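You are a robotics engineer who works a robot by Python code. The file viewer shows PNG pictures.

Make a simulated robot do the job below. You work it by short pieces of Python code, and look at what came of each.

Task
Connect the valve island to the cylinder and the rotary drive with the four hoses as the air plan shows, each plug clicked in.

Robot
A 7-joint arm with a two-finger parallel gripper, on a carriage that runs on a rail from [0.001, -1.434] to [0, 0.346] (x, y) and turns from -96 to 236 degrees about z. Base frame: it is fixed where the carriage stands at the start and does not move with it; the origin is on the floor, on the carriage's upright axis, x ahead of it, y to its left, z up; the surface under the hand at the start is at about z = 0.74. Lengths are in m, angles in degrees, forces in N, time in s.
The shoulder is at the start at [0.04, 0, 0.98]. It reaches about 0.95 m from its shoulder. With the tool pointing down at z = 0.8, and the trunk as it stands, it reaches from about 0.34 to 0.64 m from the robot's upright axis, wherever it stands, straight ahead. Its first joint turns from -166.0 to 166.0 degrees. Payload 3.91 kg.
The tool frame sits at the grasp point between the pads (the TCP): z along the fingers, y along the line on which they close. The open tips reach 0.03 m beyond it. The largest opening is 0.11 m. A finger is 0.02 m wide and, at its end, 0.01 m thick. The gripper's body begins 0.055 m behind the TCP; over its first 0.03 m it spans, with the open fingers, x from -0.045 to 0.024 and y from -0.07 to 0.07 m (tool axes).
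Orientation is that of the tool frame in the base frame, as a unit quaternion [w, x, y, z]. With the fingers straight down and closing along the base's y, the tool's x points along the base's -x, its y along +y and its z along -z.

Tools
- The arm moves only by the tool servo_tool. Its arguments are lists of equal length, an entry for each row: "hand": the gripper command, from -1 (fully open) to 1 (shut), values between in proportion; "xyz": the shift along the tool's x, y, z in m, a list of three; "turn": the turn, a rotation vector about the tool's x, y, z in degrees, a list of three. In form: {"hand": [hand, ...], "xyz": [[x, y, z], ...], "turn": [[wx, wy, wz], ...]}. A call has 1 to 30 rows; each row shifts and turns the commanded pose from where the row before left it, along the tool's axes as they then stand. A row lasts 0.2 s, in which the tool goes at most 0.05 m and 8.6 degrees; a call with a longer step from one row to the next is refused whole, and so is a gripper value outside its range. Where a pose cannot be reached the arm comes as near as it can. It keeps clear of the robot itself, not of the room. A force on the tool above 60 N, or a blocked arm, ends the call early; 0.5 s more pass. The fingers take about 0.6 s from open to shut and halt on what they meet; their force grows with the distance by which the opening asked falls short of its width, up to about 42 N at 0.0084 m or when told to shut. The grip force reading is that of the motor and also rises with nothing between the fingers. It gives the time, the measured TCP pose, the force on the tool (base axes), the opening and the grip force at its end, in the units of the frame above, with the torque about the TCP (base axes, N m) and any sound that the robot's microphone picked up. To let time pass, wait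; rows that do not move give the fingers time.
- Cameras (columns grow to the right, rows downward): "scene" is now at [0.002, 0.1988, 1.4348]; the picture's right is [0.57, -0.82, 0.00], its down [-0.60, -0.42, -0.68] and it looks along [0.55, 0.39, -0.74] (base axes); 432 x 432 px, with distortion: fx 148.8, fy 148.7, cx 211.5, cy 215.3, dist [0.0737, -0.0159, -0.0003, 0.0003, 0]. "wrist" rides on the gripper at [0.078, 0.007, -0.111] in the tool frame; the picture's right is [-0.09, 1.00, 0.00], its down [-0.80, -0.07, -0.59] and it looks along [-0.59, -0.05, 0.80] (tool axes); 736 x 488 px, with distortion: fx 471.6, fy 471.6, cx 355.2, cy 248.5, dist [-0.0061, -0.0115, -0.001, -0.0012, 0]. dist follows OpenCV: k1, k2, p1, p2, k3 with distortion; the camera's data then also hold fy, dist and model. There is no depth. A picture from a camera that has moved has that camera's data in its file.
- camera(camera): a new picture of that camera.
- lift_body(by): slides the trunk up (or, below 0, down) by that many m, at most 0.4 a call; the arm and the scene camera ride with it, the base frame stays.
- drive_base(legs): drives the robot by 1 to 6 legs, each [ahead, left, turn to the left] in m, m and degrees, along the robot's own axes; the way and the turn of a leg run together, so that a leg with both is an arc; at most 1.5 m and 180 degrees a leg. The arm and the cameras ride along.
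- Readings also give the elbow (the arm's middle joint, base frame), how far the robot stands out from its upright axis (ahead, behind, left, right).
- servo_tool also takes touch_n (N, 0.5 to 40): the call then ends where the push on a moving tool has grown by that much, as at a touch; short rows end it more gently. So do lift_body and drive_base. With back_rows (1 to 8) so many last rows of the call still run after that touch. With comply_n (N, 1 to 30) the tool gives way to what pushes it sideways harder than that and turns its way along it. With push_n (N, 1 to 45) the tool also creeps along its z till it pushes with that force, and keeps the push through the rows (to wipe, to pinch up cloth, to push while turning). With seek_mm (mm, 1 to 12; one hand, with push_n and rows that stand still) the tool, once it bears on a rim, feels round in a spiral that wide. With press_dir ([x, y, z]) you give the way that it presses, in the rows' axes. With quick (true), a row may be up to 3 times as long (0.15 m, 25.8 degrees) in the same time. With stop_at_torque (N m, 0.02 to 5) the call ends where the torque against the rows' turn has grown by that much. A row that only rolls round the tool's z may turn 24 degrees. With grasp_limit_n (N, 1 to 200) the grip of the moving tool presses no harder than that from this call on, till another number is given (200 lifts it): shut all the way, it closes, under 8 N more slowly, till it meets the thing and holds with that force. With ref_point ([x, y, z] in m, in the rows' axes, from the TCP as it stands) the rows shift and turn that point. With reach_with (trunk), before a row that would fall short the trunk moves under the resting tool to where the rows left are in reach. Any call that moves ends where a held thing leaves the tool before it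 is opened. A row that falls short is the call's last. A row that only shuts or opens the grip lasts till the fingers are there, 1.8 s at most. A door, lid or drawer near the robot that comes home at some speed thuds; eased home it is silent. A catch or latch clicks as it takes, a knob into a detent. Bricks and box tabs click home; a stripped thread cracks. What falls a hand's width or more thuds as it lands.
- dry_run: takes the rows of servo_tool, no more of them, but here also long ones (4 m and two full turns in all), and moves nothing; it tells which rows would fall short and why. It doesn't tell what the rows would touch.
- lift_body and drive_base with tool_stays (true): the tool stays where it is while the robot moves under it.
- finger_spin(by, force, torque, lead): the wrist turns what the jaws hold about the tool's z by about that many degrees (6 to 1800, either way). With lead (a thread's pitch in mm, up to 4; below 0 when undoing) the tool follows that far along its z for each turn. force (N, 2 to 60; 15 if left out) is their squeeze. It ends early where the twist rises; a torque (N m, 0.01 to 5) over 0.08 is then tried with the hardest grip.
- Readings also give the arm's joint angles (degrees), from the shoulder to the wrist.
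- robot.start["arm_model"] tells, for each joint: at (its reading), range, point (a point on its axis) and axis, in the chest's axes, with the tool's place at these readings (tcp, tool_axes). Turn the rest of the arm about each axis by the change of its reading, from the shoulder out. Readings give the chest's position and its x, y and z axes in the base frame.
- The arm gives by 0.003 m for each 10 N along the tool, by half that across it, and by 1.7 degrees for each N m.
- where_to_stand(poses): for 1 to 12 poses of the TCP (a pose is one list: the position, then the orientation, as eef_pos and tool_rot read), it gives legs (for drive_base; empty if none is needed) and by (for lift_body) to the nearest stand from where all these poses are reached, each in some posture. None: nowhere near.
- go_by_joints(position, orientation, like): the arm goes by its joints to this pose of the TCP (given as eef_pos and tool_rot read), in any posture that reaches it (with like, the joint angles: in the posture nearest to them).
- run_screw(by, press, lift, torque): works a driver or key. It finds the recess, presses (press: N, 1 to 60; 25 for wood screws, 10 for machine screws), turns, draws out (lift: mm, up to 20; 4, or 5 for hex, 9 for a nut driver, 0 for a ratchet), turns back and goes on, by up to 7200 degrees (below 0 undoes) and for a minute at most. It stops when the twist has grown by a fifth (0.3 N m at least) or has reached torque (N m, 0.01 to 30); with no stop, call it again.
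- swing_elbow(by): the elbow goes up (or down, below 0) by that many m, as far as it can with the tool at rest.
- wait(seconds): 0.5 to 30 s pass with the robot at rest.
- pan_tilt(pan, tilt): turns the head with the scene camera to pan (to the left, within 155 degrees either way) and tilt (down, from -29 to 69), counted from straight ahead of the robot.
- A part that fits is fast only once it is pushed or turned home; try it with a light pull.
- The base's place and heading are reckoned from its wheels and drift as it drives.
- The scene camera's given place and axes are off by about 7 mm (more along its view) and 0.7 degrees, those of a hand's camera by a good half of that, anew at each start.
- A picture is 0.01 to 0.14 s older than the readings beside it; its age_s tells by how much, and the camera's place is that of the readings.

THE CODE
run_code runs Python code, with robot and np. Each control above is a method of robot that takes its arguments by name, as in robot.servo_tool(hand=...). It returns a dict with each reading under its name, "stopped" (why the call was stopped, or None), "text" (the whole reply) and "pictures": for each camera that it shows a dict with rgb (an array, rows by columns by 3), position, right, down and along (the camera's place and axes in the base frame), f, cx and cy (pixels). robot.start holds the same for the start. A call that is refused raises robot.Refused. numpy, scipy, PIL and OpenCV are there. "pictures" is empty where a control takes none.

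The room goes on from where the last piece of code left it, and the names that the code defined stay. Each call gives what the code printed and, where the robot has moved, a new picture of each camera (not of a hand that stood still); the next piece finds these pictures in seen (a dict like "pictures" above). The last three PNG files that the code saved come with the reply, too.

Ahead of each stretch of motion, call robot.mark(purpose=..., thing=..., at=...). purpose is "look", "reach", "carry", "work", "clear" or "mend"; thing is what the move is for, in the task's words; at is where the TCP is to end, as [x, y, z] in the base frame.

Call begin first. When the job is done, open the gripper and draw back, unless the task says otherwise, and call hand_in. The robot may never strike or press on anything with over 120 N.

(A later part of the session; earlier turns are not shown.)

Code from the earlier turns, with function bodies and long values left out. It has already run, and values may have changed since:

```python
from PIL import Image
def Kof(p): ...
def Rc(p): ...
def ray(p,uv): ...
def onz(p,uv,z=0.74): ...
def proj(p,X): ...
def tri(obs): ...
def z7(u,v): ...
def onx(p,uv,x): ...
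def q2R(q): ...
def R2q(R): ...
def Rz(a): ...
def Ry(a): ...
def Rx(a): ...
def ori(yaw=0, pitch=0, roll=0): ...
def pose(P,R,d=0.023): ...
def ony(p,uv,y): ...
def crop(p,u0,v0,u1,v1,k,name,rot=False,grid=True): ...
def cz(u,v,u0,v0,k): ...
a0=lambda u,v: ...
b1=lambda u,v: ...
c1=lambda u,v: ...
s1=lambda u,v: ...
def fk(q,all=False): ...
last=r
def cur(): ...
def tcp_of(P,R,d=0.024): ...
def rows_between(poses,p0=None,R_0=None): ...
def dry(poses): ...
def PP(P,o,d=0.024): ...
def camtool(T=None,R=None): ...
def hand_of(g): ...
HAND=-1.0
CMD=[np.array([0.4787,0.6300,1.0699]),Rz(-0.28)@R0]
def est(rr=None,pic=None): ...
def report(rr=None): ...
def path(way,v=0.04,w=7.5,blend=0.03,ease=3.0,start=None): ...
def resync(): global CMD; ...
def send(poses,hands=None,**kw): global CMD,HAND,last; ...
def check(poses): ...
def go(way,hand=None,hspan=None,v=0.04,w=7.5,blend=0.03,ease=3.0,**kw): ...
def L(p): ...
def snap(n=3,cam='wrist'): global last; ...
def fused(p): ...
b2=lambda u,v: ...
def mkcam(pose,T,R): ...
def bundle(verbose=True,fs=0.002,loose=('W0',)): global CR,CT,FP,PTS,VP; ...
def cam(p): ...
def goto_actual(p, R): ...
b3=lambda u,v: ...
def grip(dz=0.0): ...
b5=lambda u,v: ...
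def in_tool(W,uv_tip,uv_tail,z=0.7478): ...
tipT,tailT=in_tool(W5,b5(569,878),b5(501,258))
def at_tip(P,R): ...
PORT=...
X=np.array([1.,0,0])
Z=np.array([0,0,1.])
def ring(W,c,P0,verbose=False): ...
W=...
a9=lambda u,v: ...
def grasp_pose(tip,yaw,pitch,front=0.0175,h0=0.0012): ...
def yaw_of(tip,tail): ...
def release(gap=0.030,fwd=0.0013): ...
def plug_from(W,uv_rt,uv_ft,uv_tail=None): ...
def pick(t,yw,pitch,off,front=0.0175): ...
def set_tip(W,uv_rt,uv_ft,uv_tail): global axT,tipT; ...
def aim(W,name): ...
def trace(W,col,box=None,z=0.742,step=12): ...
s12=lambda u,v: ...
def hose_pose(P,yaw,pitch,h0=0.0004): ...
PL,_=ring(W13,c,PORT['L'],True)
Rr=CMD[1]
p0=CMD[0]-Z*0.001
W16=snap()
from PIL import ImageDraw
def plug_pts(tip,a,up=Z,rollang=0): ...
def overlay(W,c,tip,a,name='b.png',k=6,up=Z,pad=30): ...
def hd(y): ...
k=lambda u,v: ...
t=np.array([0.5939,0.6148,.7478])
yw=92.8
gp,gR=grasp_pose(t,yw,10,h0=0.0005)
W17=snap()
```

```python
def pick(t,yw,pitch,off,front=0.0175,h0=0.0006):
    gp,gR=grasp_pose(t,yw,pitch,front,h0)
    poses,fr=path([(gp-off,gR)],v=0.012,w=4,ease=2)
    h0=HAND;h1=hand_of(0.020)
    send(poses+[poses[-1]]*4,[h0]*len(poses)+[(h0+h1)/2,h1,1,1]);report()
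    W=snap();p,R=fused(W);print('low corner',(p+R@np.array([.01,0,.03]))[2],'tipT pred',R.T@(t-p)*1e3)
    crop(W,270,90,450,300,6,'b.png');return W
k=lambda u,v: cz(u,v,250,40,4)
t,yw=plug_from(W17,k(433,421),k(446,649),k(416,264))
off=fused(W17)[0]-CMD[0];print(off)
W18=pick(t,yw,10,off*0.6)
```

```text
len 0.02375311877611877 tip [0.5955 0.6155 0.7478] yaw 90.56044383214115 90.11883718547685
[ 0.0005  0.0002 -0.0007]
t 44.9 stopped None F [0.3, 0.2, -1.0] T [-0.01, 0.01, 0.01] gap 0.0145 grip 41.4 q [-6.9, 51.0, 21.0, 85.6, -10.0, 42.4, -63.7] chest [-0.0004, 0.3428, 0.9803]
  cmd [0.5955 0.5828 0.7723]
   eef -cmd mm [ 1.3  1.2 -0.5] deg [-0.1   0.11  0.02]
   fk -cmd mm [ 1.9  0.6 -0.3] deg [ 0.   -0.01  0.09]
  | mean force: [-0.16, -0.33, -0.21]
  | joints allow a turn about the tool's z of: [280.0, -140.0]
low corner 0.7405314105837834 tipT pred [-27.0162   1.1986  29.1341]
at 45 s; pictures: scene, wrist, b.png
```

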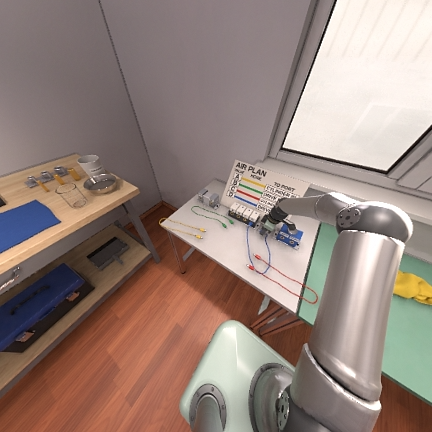

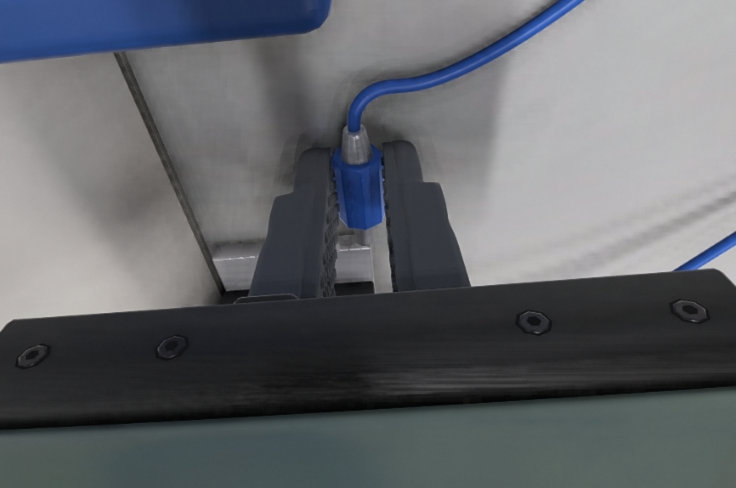

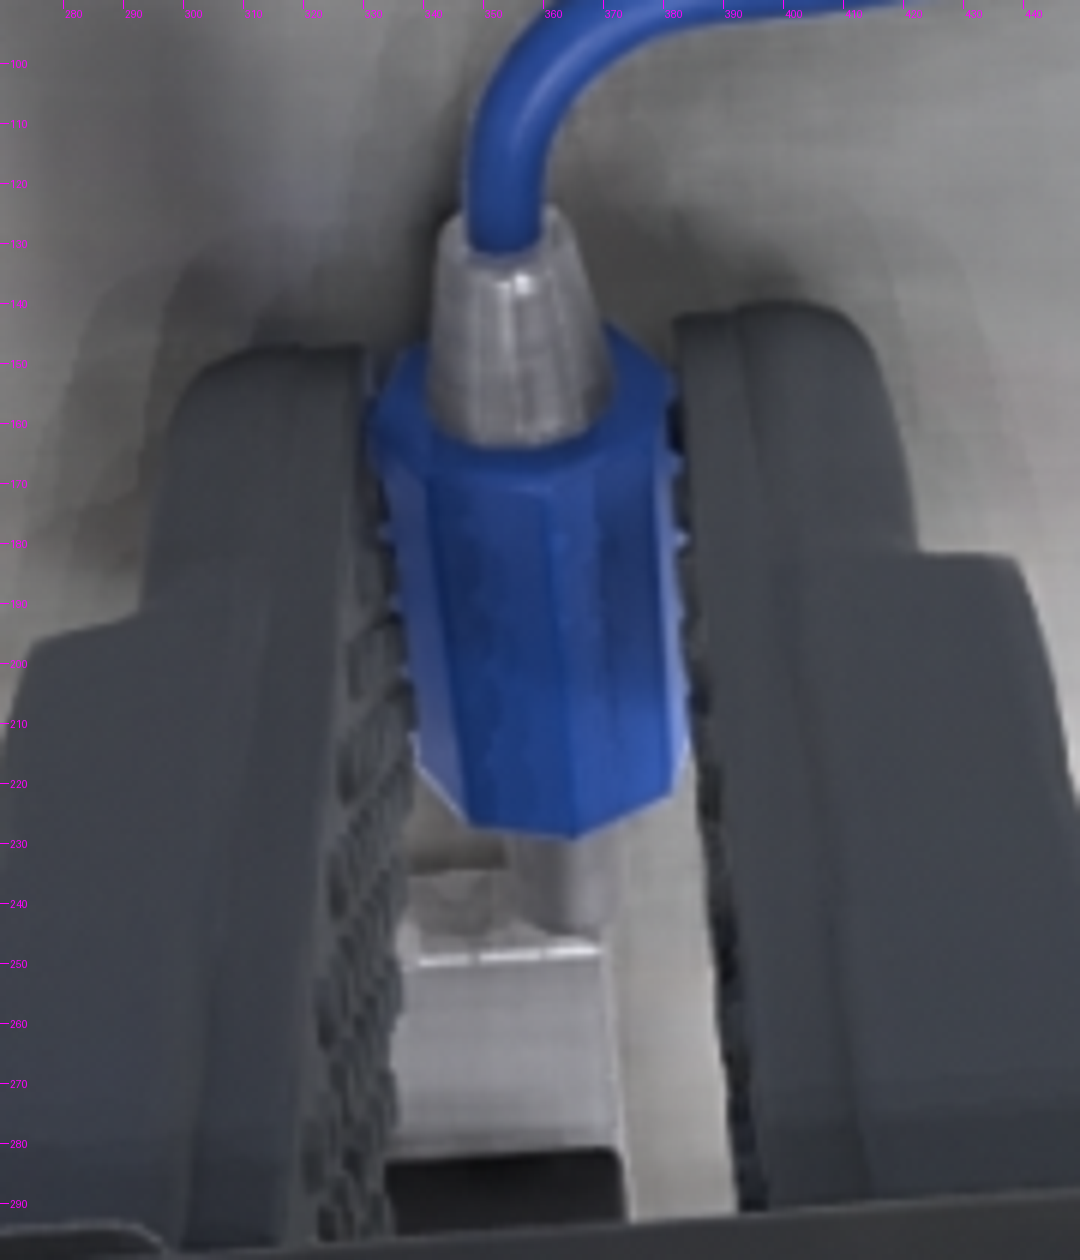

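```python
set_tip(W18,b5(545,487),b5(575,842),b5(502,233))
tipT[1]=-0.0002
OFF=np.array([0.0005,0,-0.0003])
PORT['L']=PL.copy()
Ri=ori(0,10,0);end=at_tip(PORT['L']-0.02*X,Ri)
robot.mark(purpose='carry',thing='blue hose plug to DRIVE LEFT',at=L(end[0]))
go([(CMD[0]+np.array([-0.004,-0.003,0.018]),CMD[1]),(np.array([0.553,0.566,0.807]),ori(65,10,0))],v=0.015,w=5,blend=0.012)
W19=snap();crop(W19,270,90,450,300,6,'b.png')
```

```text
len 0.02414125360470089 tip [0.5962 0.6157 0.7478] yaw 90.32337923079555 89.56527323936245
tipT [-27.2092   0.4873  29.1678] axT [-0.9849 -0.0045  0.1733] pitch 9.980321200146104
t 47.2 stopped None F [-0.2, -0.1, -0.4] T [-0.04, 0.0, -0.03] gap 0.0145 grip 42.3 q [-10.8, 39.4, 14.3, 99.8, -3.9, 34.5, -40.7] chest [-0.0005, 0.3427, 0.9803]
  cmd [0.553 0.566 0.807]
   eef -cmd mm [-0.4  0.   1.1] deg [-0.1   0.02 -0.27]
   fk -cmd mm [ 0.3 -0.4  0. ] deg [-0.1   0.   -0.13]
  | joints allow a turn about the tool's z of: [260.0, -170.0]
at 47 s; pictures: scene, wrist, b.png
```

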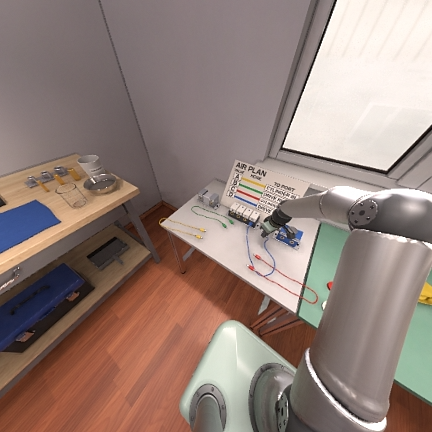

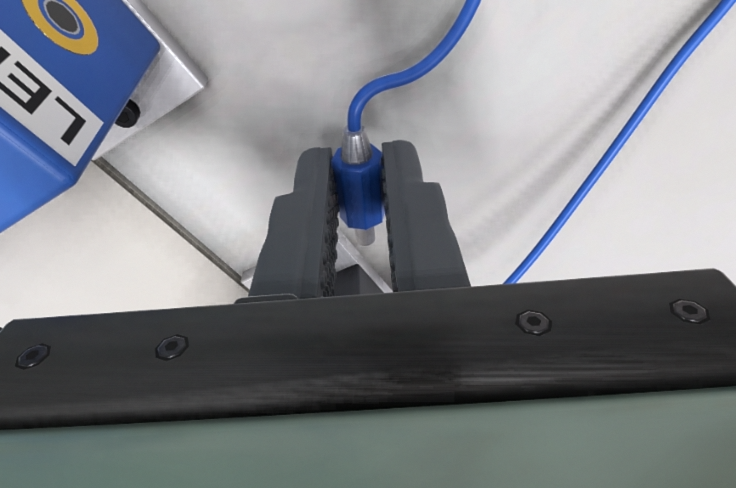

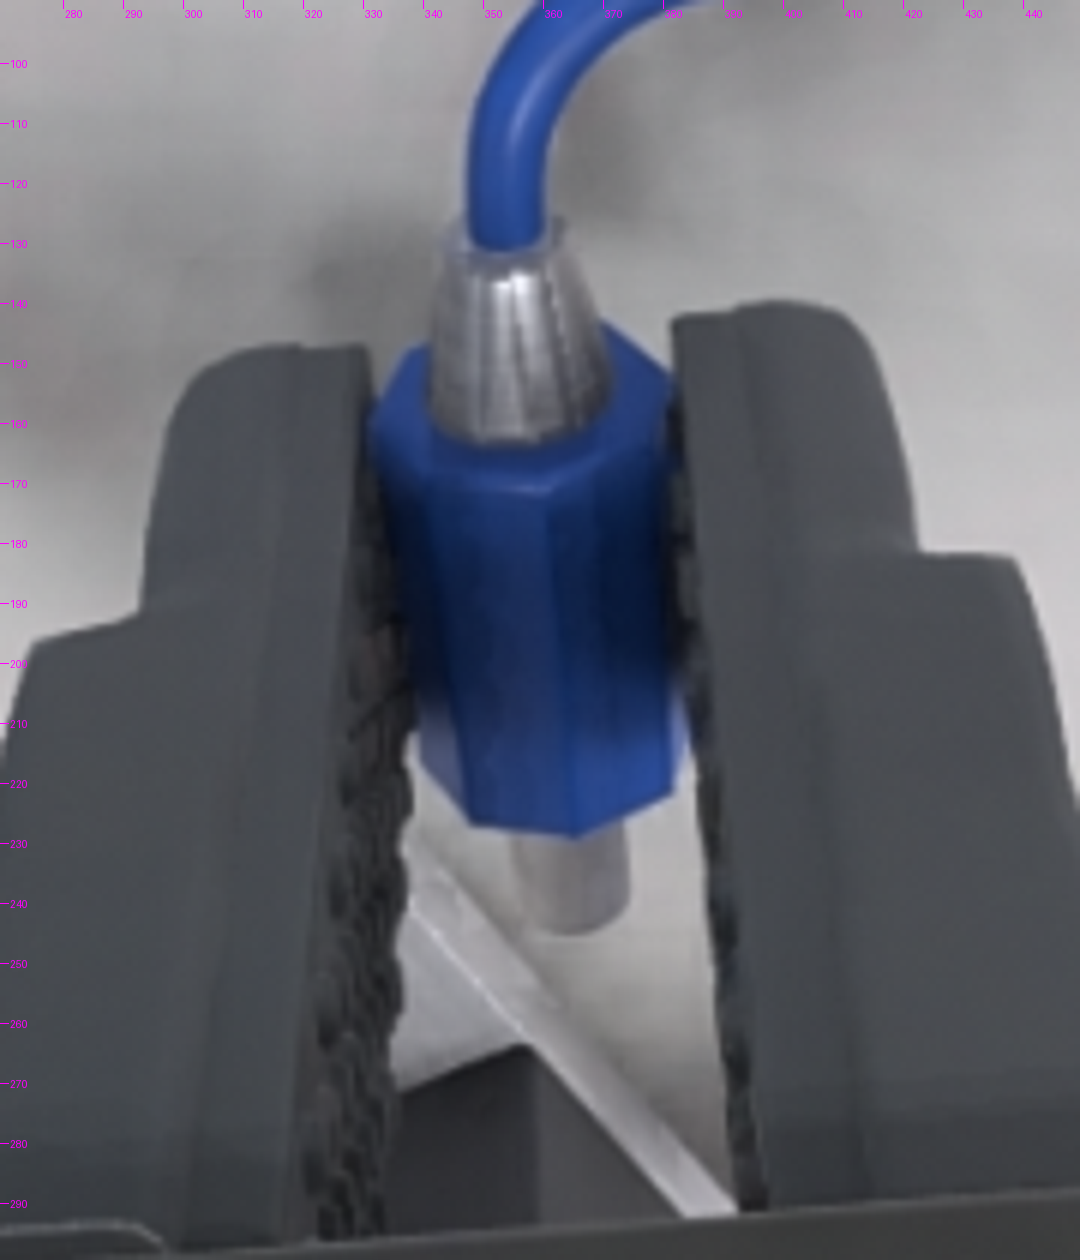

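```python
ctool=mkcam((np.zeros(3),np.eye(3)),CT,CR);print(proj(ctool,tipT),b5(571,910))
go([(end[0]+np.array([-0.008,0.025,0.003]),ori(18,10,0)),end],v=0.02,w=6,blend=0.02)
W20=snap();P,err=aim(W20,'L');PR,_=ring(W20,cam(W20),PORT['R'],True);crop(W20,200,100,600,310,4,'b.png')
```

```text
[[365.038  241.2763]] (364.75, 241.25)
t 50.4 stopped None F [-0.6, -0.5, 0.5] T [-0.01, -0.01, 0.04] gap 0.0145 grip 41.9 q [-27.6, 34.9, -12.3, 109.2, 8.4, 27.1, 10.9] chest [-0.0003, 0.3427, 0.9807]
  cmd [0.5426 0.4896 0.8037]
   eef -cmd mm [-0.3  0.5 -0.4] deg [-0.09  0.02 -0.24]
   fk -cmd mm [ 0.8 -1.3 -0.5] deg [-0.06 -0.14 -0.29]
  | joints allow a turn about the tool's z of: [210.0, -240.0]
ring [0.595  0.4897 0.7786] r [6.0533 9.8602] n 96 med 0.01
tip [0.5747 0.4893 0.7792] axis [ 1.     -0.0086  0.0017] err mm [20.3268  0.4444 -0.6436]
ring [0.595  0.4416 0.7787] r [5.9951 9.8823] n 40 med 0.02
at 50 s; pictures: scene, wrist, b.png
```

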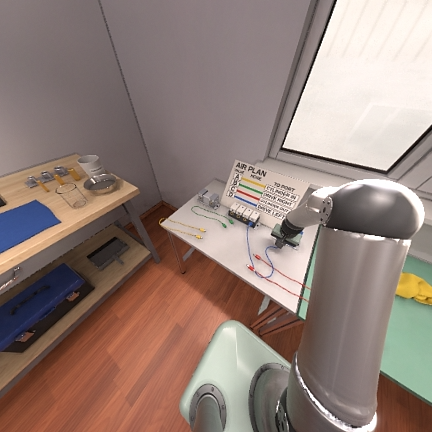

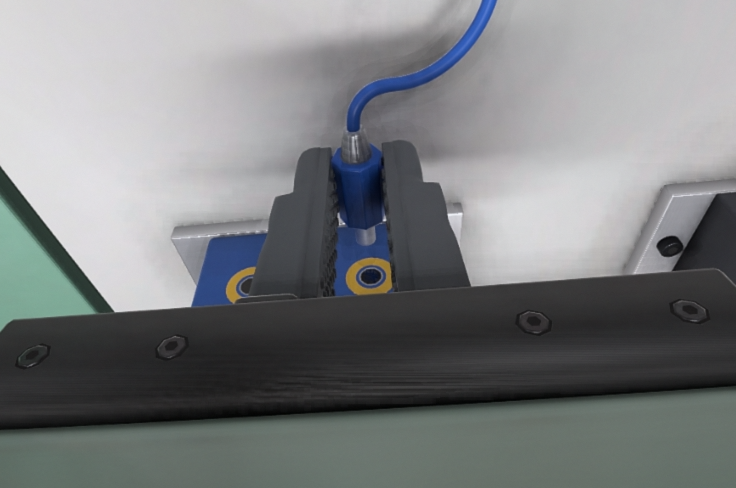

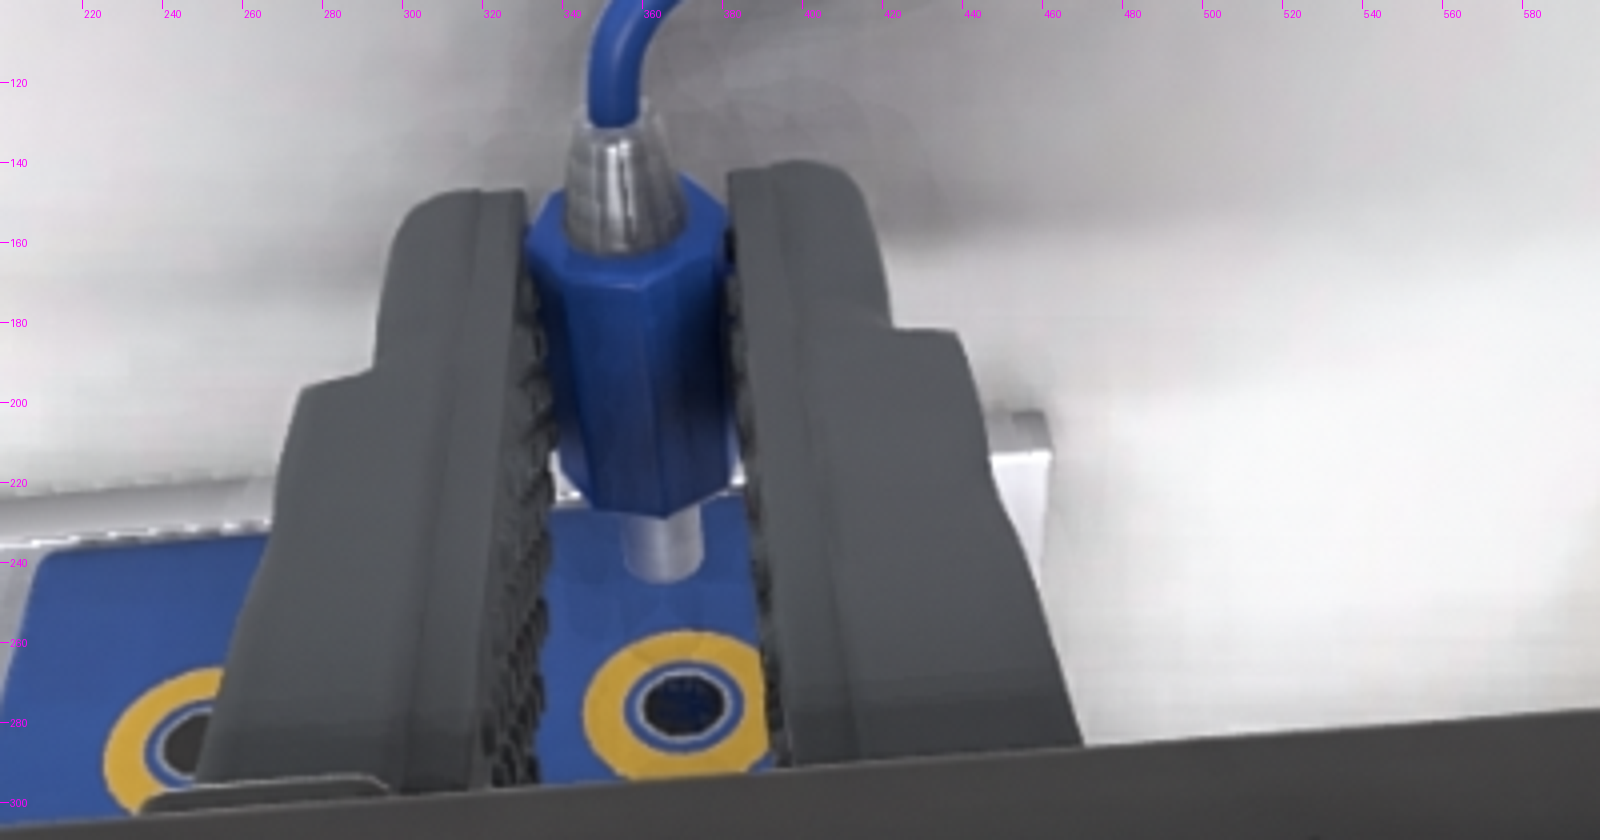

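```python
def heard(): return [l for l in last['text'].split('\n') if 'heard' in l]
def insert(err,thing,over=0.0062,lim=28):
    global W
    tot=err[0]+0.0138+over
    robot.mark(purpose='work',thing=thing,at=L(CMD[0]+err+0.0138*X))
    p0,Rr=CMD[0].copy(),CMD[1];lat=err*np.array([0,1,1])
    d=[];x=0
    while x<tot-1e-6:
        st=0.004 if x<0.002 else 0.005 if x<err[0]-0.008 else 0.003 if x<err[0]-0.003 else 0.002 if x<tot-0.005 else 0.0013
        x=min(tot,x+st);d.append(x)
    send([(p0+lat*min(1,(i+1)/3)+X*x,Rr) for i,x in enumerate(d)],touch_n=lim);report()
    W=snap();p,R=fused(W);print('tip',p+R@tipT);crop(W,270,120,450,300,5,'b.png')
    return heard()
def pull(extra=0.0019):
    global W
    p,R=fused(W);back=max(0,(CMD[0]-p)[0])+extra
    p0,Rr=CMD[0].copy(),CMD[1]
    fr=[.35,.7,.9,1,1,1]
    send([(p0-X*back*f,Rr) for f in fr]);report()
    W=snap();p,R=fused(W);print('tip after pull',p+R@tipT);crop(W,270,120,450,300,5,'c.png')
err[2]=-0.0003
h=insert(err,'blue hose plug into DRIVE LEFT')
if h: pull()
```

```text
t 53.9 stopped None F [-16.8, -3.0, 0.9] T [-0.07, 0.32, -0.05] gap 0.0145 grip 41.7 q [-25.7, 38.9, -11.8, 101.3, 8.5, 32.0, 10.0] chest [-0.0007, 0.3426, 0.9799]
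  cmd [0.583  0.4901 0.8034]
   eef -cmd mm [-5.8  0.8 -0.6] deg [-0.32  0.82 -0.26]
   fk -cmd mm [-4.7 -0.  -1.6] deg [-0.27  0.91 -0.16]
  | joints allow a turn about the tool's z of: [200.0, -230.0]
  | heard: snap
tip [0.6091 0.4899 0.7781]
t 55.2 stopped None F [2.7, -2.4, -2.4] T [-0.03, 0.12, -0.01] gap 0.0145 grip 42.0 q [-25.8, 38.4, -11.9, 102.3, 8.4, 30.6, 10.1] chest [0.0003, 0.3432, 0.9805]
  cmd [0.5757 0.4901 0.8034]
   eef -cmd mm [ 1.2  0.7 -0.9] deg [-0.21  0.13 -0.25]
   fk -cmd mm [ 1.5 -1.5 -1. ] deg [-0.2  -0.01 -0.24]
  | mean force: [1.21, -2.5, -2.75]
  | joints allow a turn about the tool's z of: [200.0, -240.0]
tip after pull [0.6085 0.4891 0.7786]
at 55 s; pictures: scene, wrist, b.png, c.png
```

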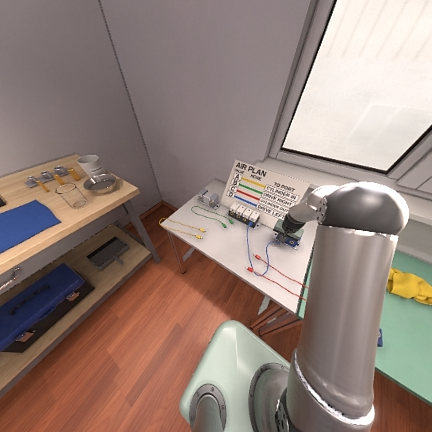

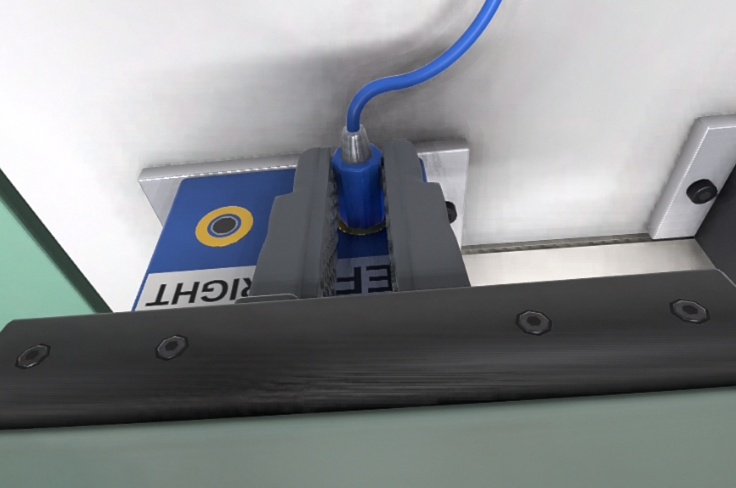

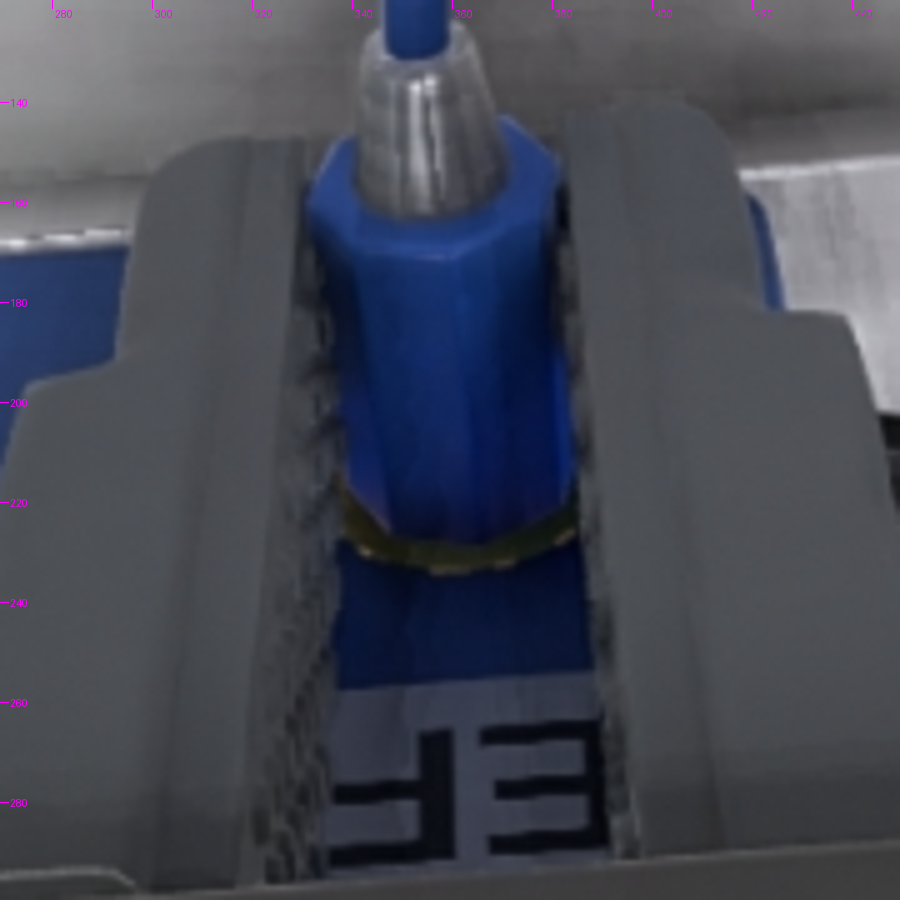

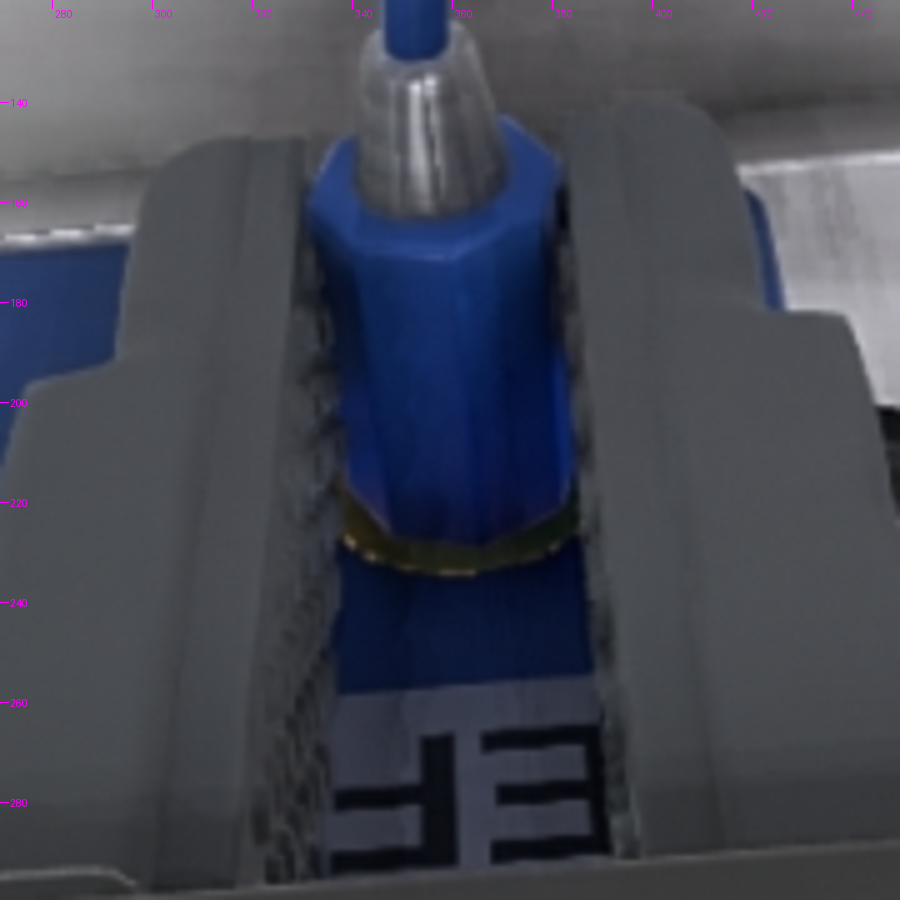

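```python
p0,Rr=CMD[0].copy(),CMD[1]
send([(p0-X*0.0013,Rr)]*4);report()
W=snap();p,R=fused(W);print('tip',p+R@tipT);PR,_=ring(W,cam(W),PORT['R'],True)
S21=snap(4,'scene');crop(S21,190,190,330,320,9,'a.png')
```

```text
t 56.1 stopped None F [2.1, -1.2, -3.7] T [-0.01, 0.06, -0.02] gap 0.0145 grip 42.0 q [-25.8, 38.4, -11.8, 102.4, 8.5, 30.4, 10.0] chest [0.0004, 0.3433, 0.9805]
  cmd [0.5744 0.4901 0.8034]
   eef -cmd mm [ 2.4  0.7 -1. ] deg [-0.21 -0.1  -0.25]
   fk -cmd mm [ 2.4 -0.5 -1.5] deg [-0.09 -0.07 -0.15]
  | mean force: [2.92, -0.96, -3.08]
  | joints allow a turn about the tool's z of: [200.0, -240.0]
tip [0.6083 0.4895 0.7784]
ring [0.595  0.4414 0.7782] r [ 6.0673 10.017 ] n 96 med 0.07
at 56 s; pictures: scene, wrist, a.png
```

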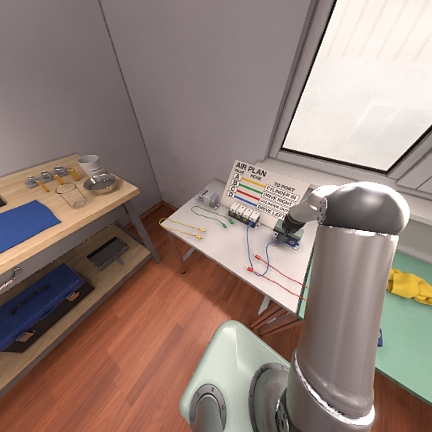

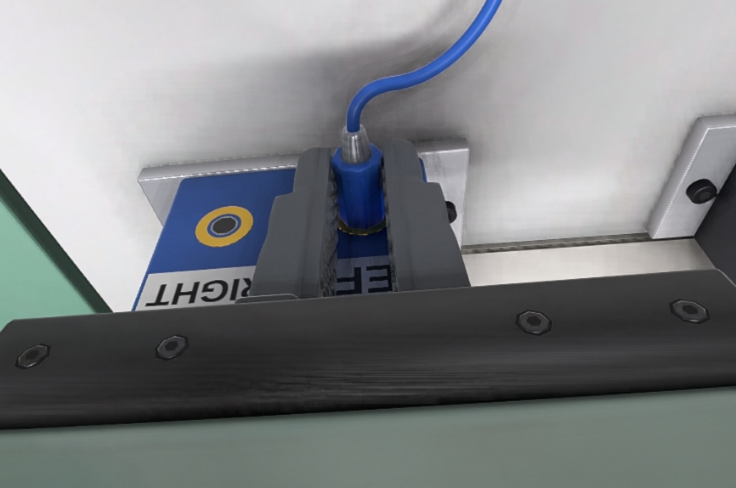

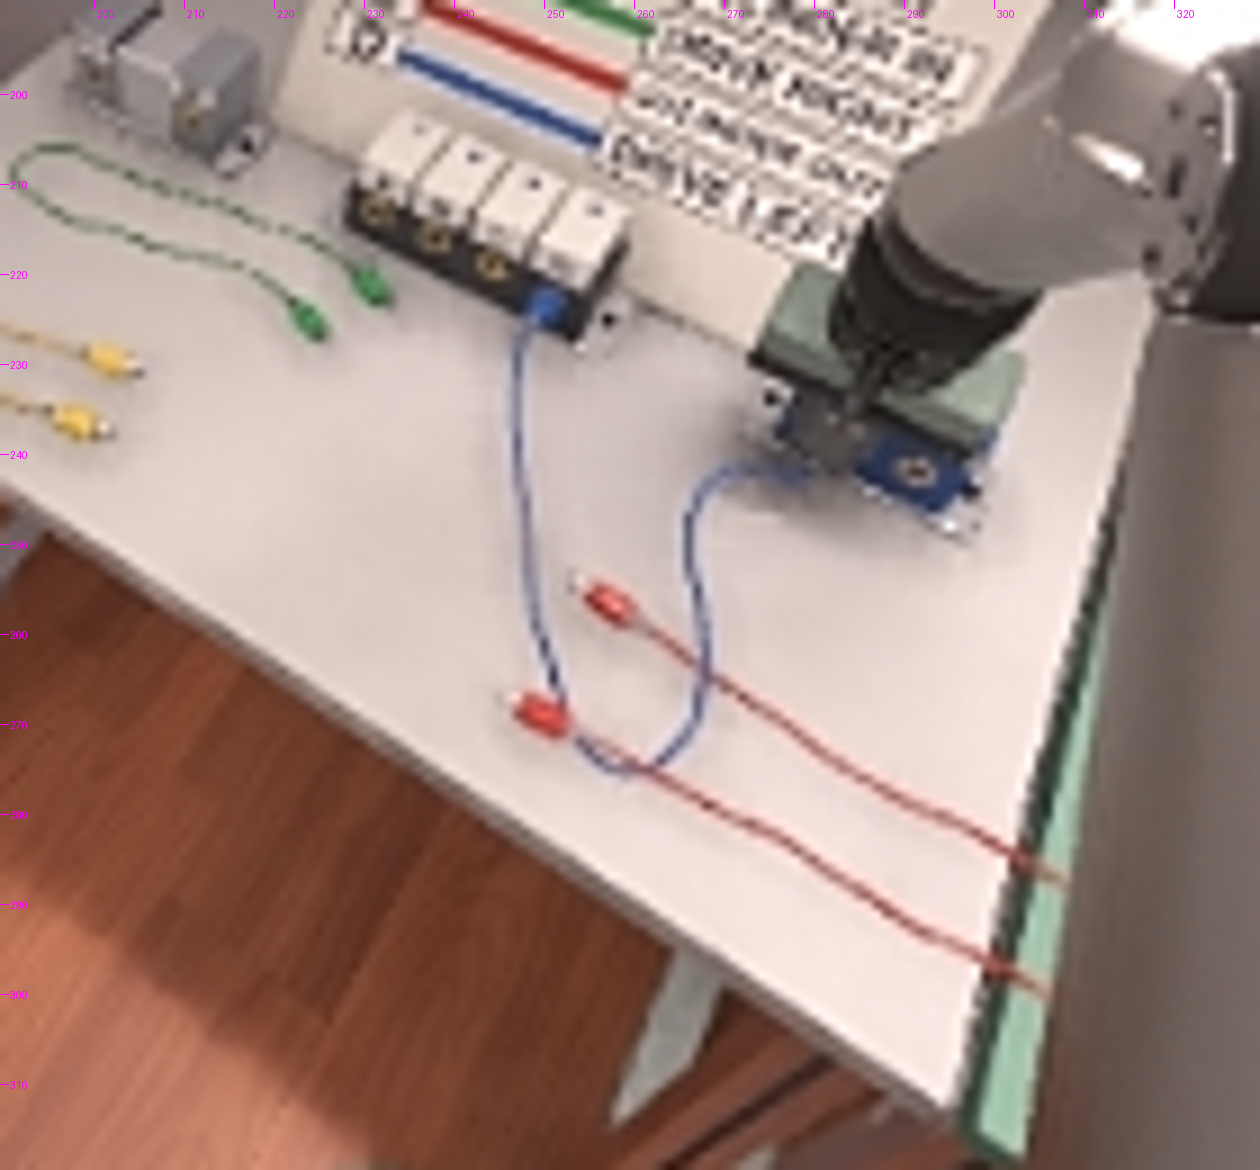

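```python
PORT['R']=np.array([.595,.4415,.7786])
c2=mkcam(VP['W2'],CT,CR);k=lambda u,v: cz(u,v,560,0,6)
rt=onz(c2,k(607,76),.7556);ft=onz(c2,k(420,410),.7556);print(rt,ft,yaw_of(ft,rt))
t=np.array([0.4368,0.572,.7478]);yw=yaw_of(ft,rt)
gp,gR=grasp_pose(t,yw,15,h0=0.0006)
robot.mark(purpose='clear',thing='blue hose plug in DRIVE LEFT',at=L(CMD[0]+np.array([-0.008,0,0.035])))
release(0.032,fwd=0.0018)
robot.mark(purpose='reach',thing='red hose plug',at=L(gp))
go([(CMD[0]+np.array([-0.012,0,0.038]),CMD[1]),(gp+np.array([0.012,-0.005,0.055]),ori(yw-10,15,0)),(gp+Z*0.02,gR)],v=0.03,blend=0.02)
W22=snap();crop(W22,250,40,490,300,4,'a.png');overlay(W22,cam(W22),t,hd(yw),k=6)
```

```text
[0.4366 0.5361 0.7556] [0.4367 0.5592 0.7556] 89.70191136474673
released gap 0.0324 [-0.5, 0.1, -0.5] []
t 60.7 stopped None F [0.2, 0.7, 0.6] T [-0.01, 0.03, 0.04] gap 0.0324 grip 0.1 q [3.6, 32.7, 27.9, 122.4, -1.8, 22.8, -68.7] chest [0.0001, 0.3433, 0.9805]
  cmd [0.4366 0.5371 0.7922]
   eef -cmd mm [0.7 1.4 1.4] deg [ 0.03 -0.04 -0.03]
   fk -cmd mm [ 2.5 -0.7  0.5] deg [-0.13 -0.12  0.08]
  | joints allow a turn about the tool's z of: [300.0, -160.0]
at 61 s; pictures: scene, wrist, a.png, b.png
```

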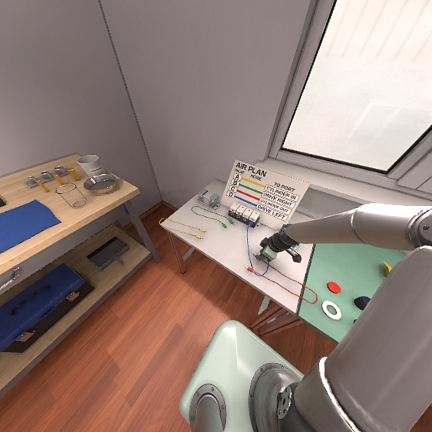

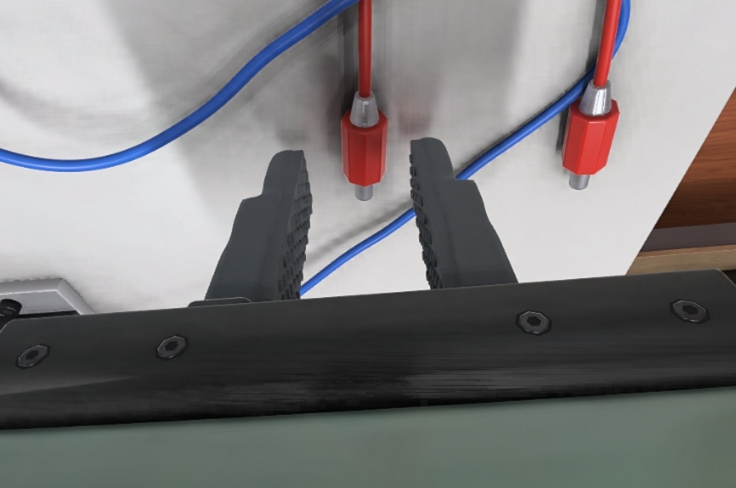

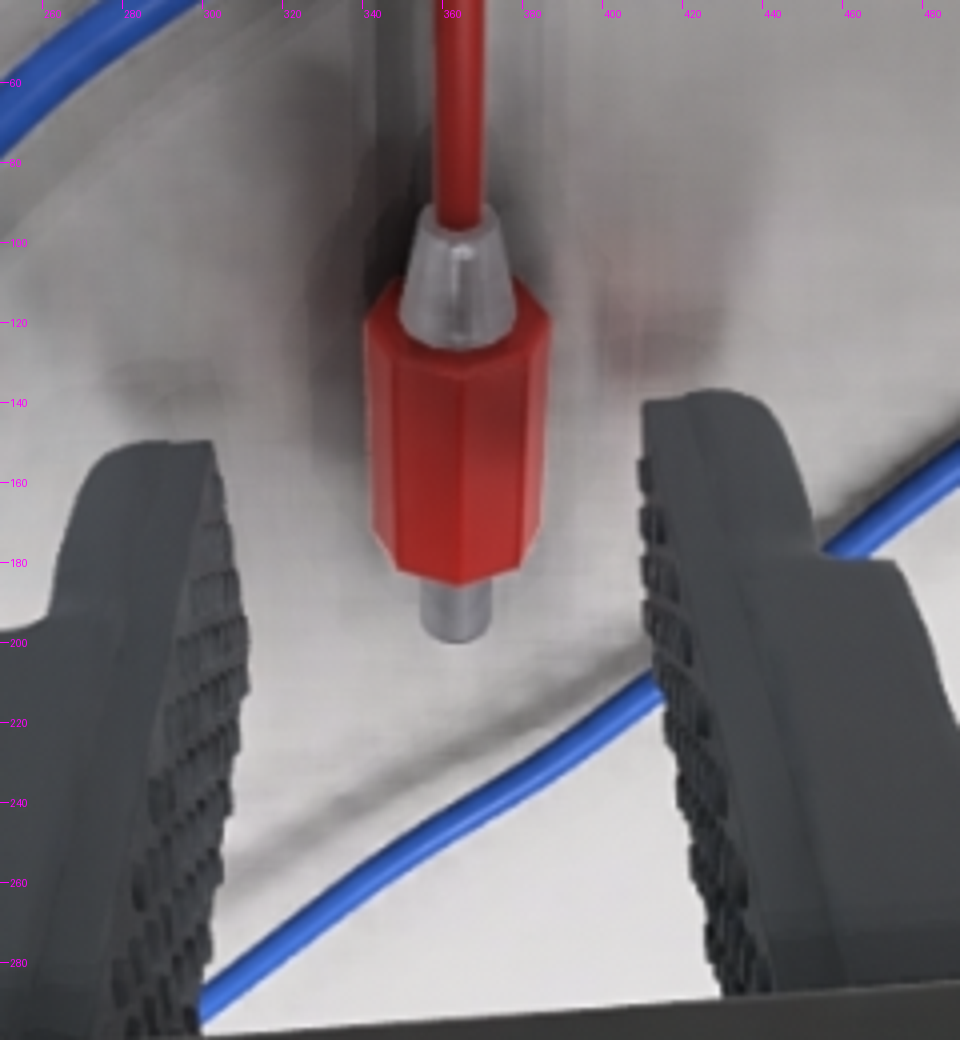

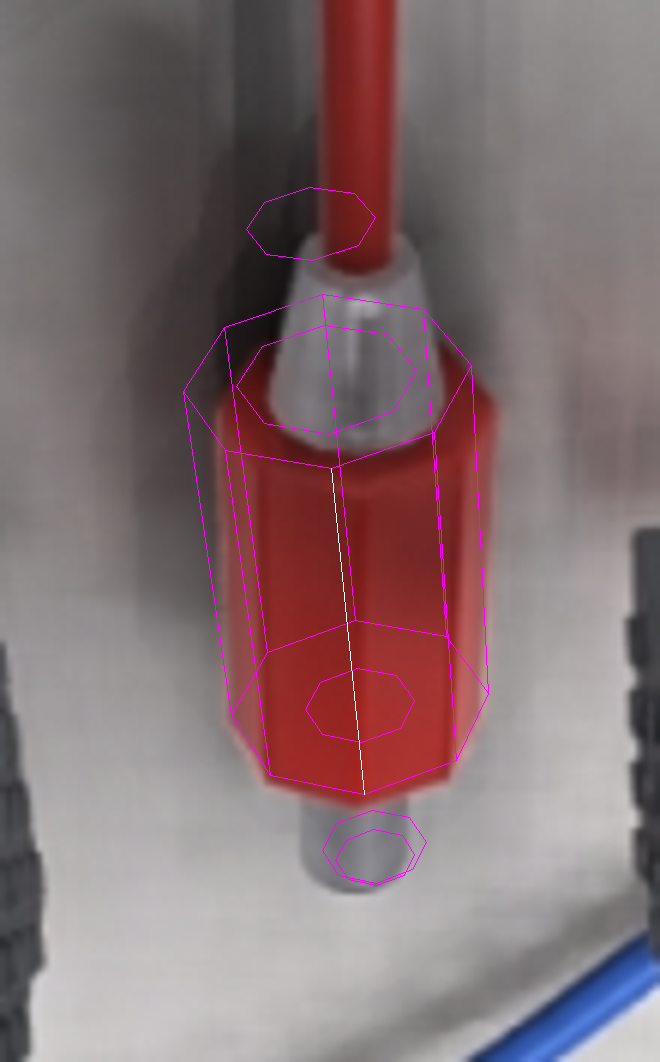

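```python
k=lambda u,v: cz(u,v,250,40,4)
t,yw=plug_from(W22,k(462,370),k(459,586),k(459,214))
off=fused(W22)[0]-CMD[0];print(off)
W23=pick(t,yw,15,off*0.7)
```

```text
len 0.02398356745275408 tip [0.4384 0.5732 0.7478] yaw 84.75287280108437 84.72015919202282
[0.0014 0.0007 0.0009]
t 62.9 stopped None F [0.7, -0.4, 0.2] T [0.01, 0.0, 0.03] gap 0.0143 grip 42.0 q [1.2, 34.6, 25.2, 123.7, -1.2, 18.1, -64.7] chest [0.0001, 0.3433, 0.9805]
  cmd [0.4342 0.5379 0.7715]
   eef -cmd mm [ 1.2 -0.   1.3] deg [ 0.04 -0.06  0.09]
   fk -cmd mm [ 1.8 -1.8 -0.1] deg [-0.05  0.02  0.01]
  | mean force: [-0.19, 0.15, -0.1]
  | joints allow a turn about the tool's z of: [300.0, -170.0]
low corner 0.7406548044925213 tipT pred [-28.5067   0.6799  32.941 ]
at 63 s; pictures: scene, wrist, b.png
```

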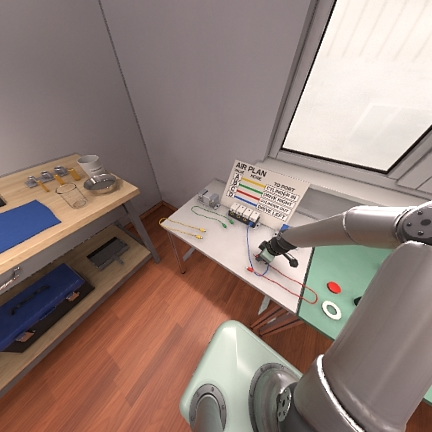

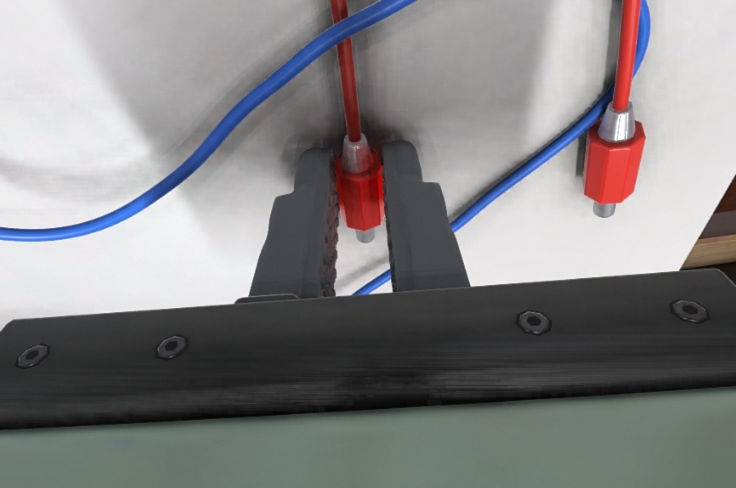

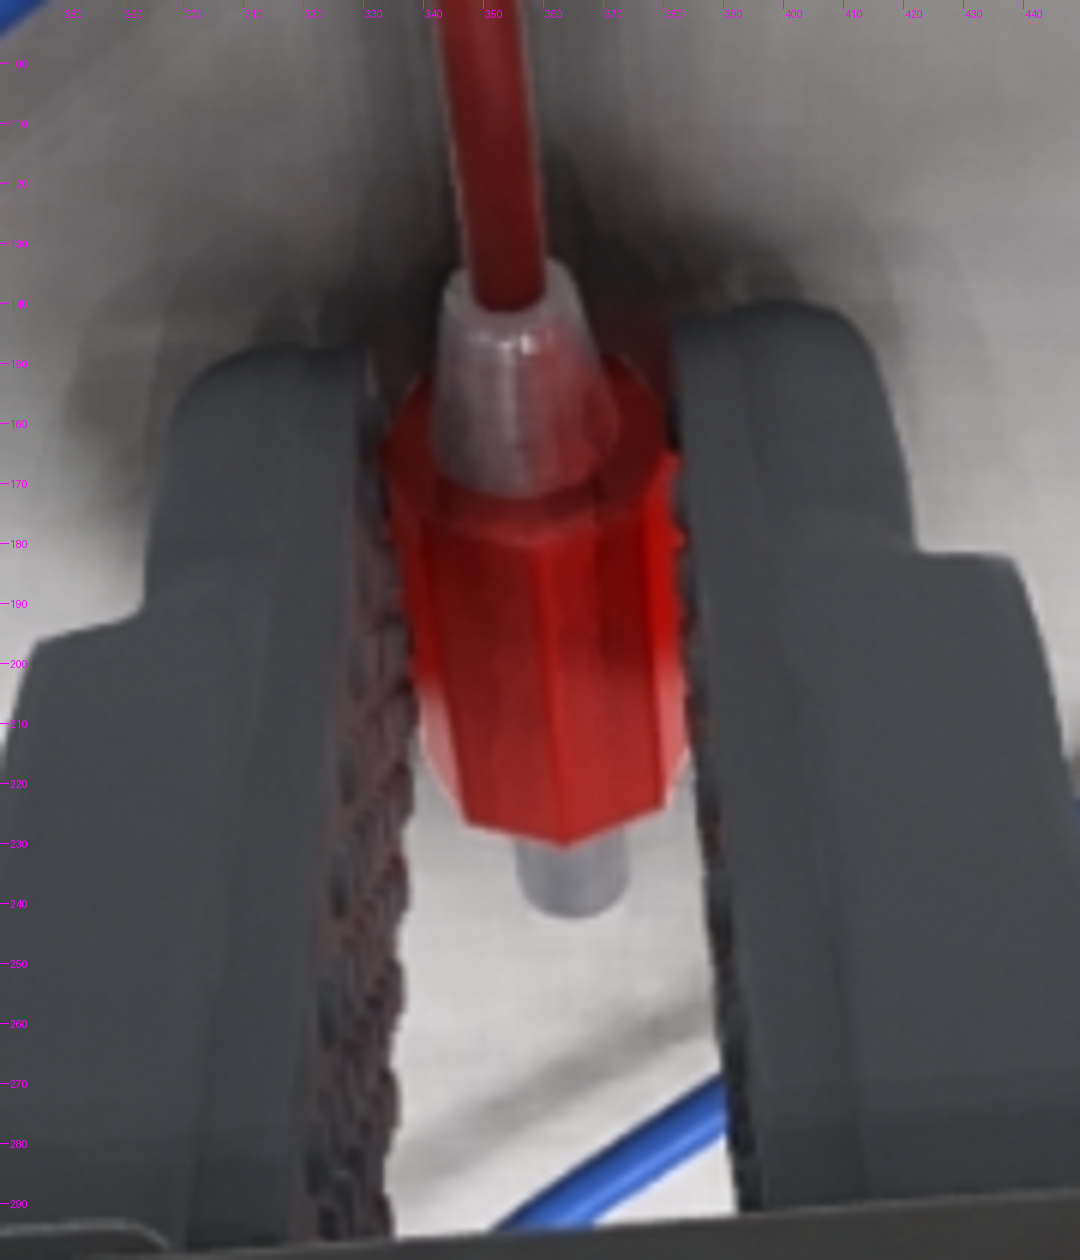

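```python
set_tip(W23,b5(534,545),b5(566,848),b5(508,287))
OFF=np.array([0.0003,0,0])
Ri=ori(0,15,0);end=at_tip(PORT['C']-0.02*X,Ri)
robot.mark(purpose='carry',thing='red hose plug to valve C',at=L(end[0]))
go([(CMD[0]+np.array([0.002,0.015,0.028]),CMD[1]),(np.array([0.46,0.64,0.812]),ori(58,15,0)),(end[0]+np.array([-0.025,-0.004,0.003]),ori(8,15,0)),end],v=0.025,w=6.5,blend=0.02)
W24=snap();P,err=aim(W24,'C');crop(W24,200,100,600,310,4,'b.png')
S24=snap(4,'scene');crop(S24,190,190,330,320,9,'a.png')
```

```text
len 0.023194938681693044 tip [0.4391 0.5736 0.7478] yaw 84.4650984209616 84.29383655396387
tipT [-28.992   -0.0345  33.0719] axT [-0.9658 -0.006   0.2593] pitch 15.030891875221531
t 66.9 stopped None F [1.0, 0.3, -0.3] T [0.0, -0.03, 0.0] gap 0.0143 grip 41.8 q [-56.3, 46.6, -24.7, 90.6, 13.8, 34.4, 29.7] chest [0.0005, 0.342, 0.9795]
  cmd [0.5381 0.7043 0.8034]
   eef -cmd mm [ 0.2  1.5 -0.5] deg [-0.11 -0.29 -0.01]
   fk -cmd mm [ 1.2 -1.3 -0.2] deg [-0.14 -0.28 -0.05]
  | joints allow a turn about the tool's z of: [170.0, -250.0]
ring [0.595  0.7046 0.7793] r [ 5.8897 10.0003] n 96 med 0.05
tip [0.5756 0.7043 0.7789] axis [ 1.     -0.0068  0.0045] err mm [19.3832  0.2821  0.4545]
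at 67 s; pictures: scene, wrist, b.png, a.png
```

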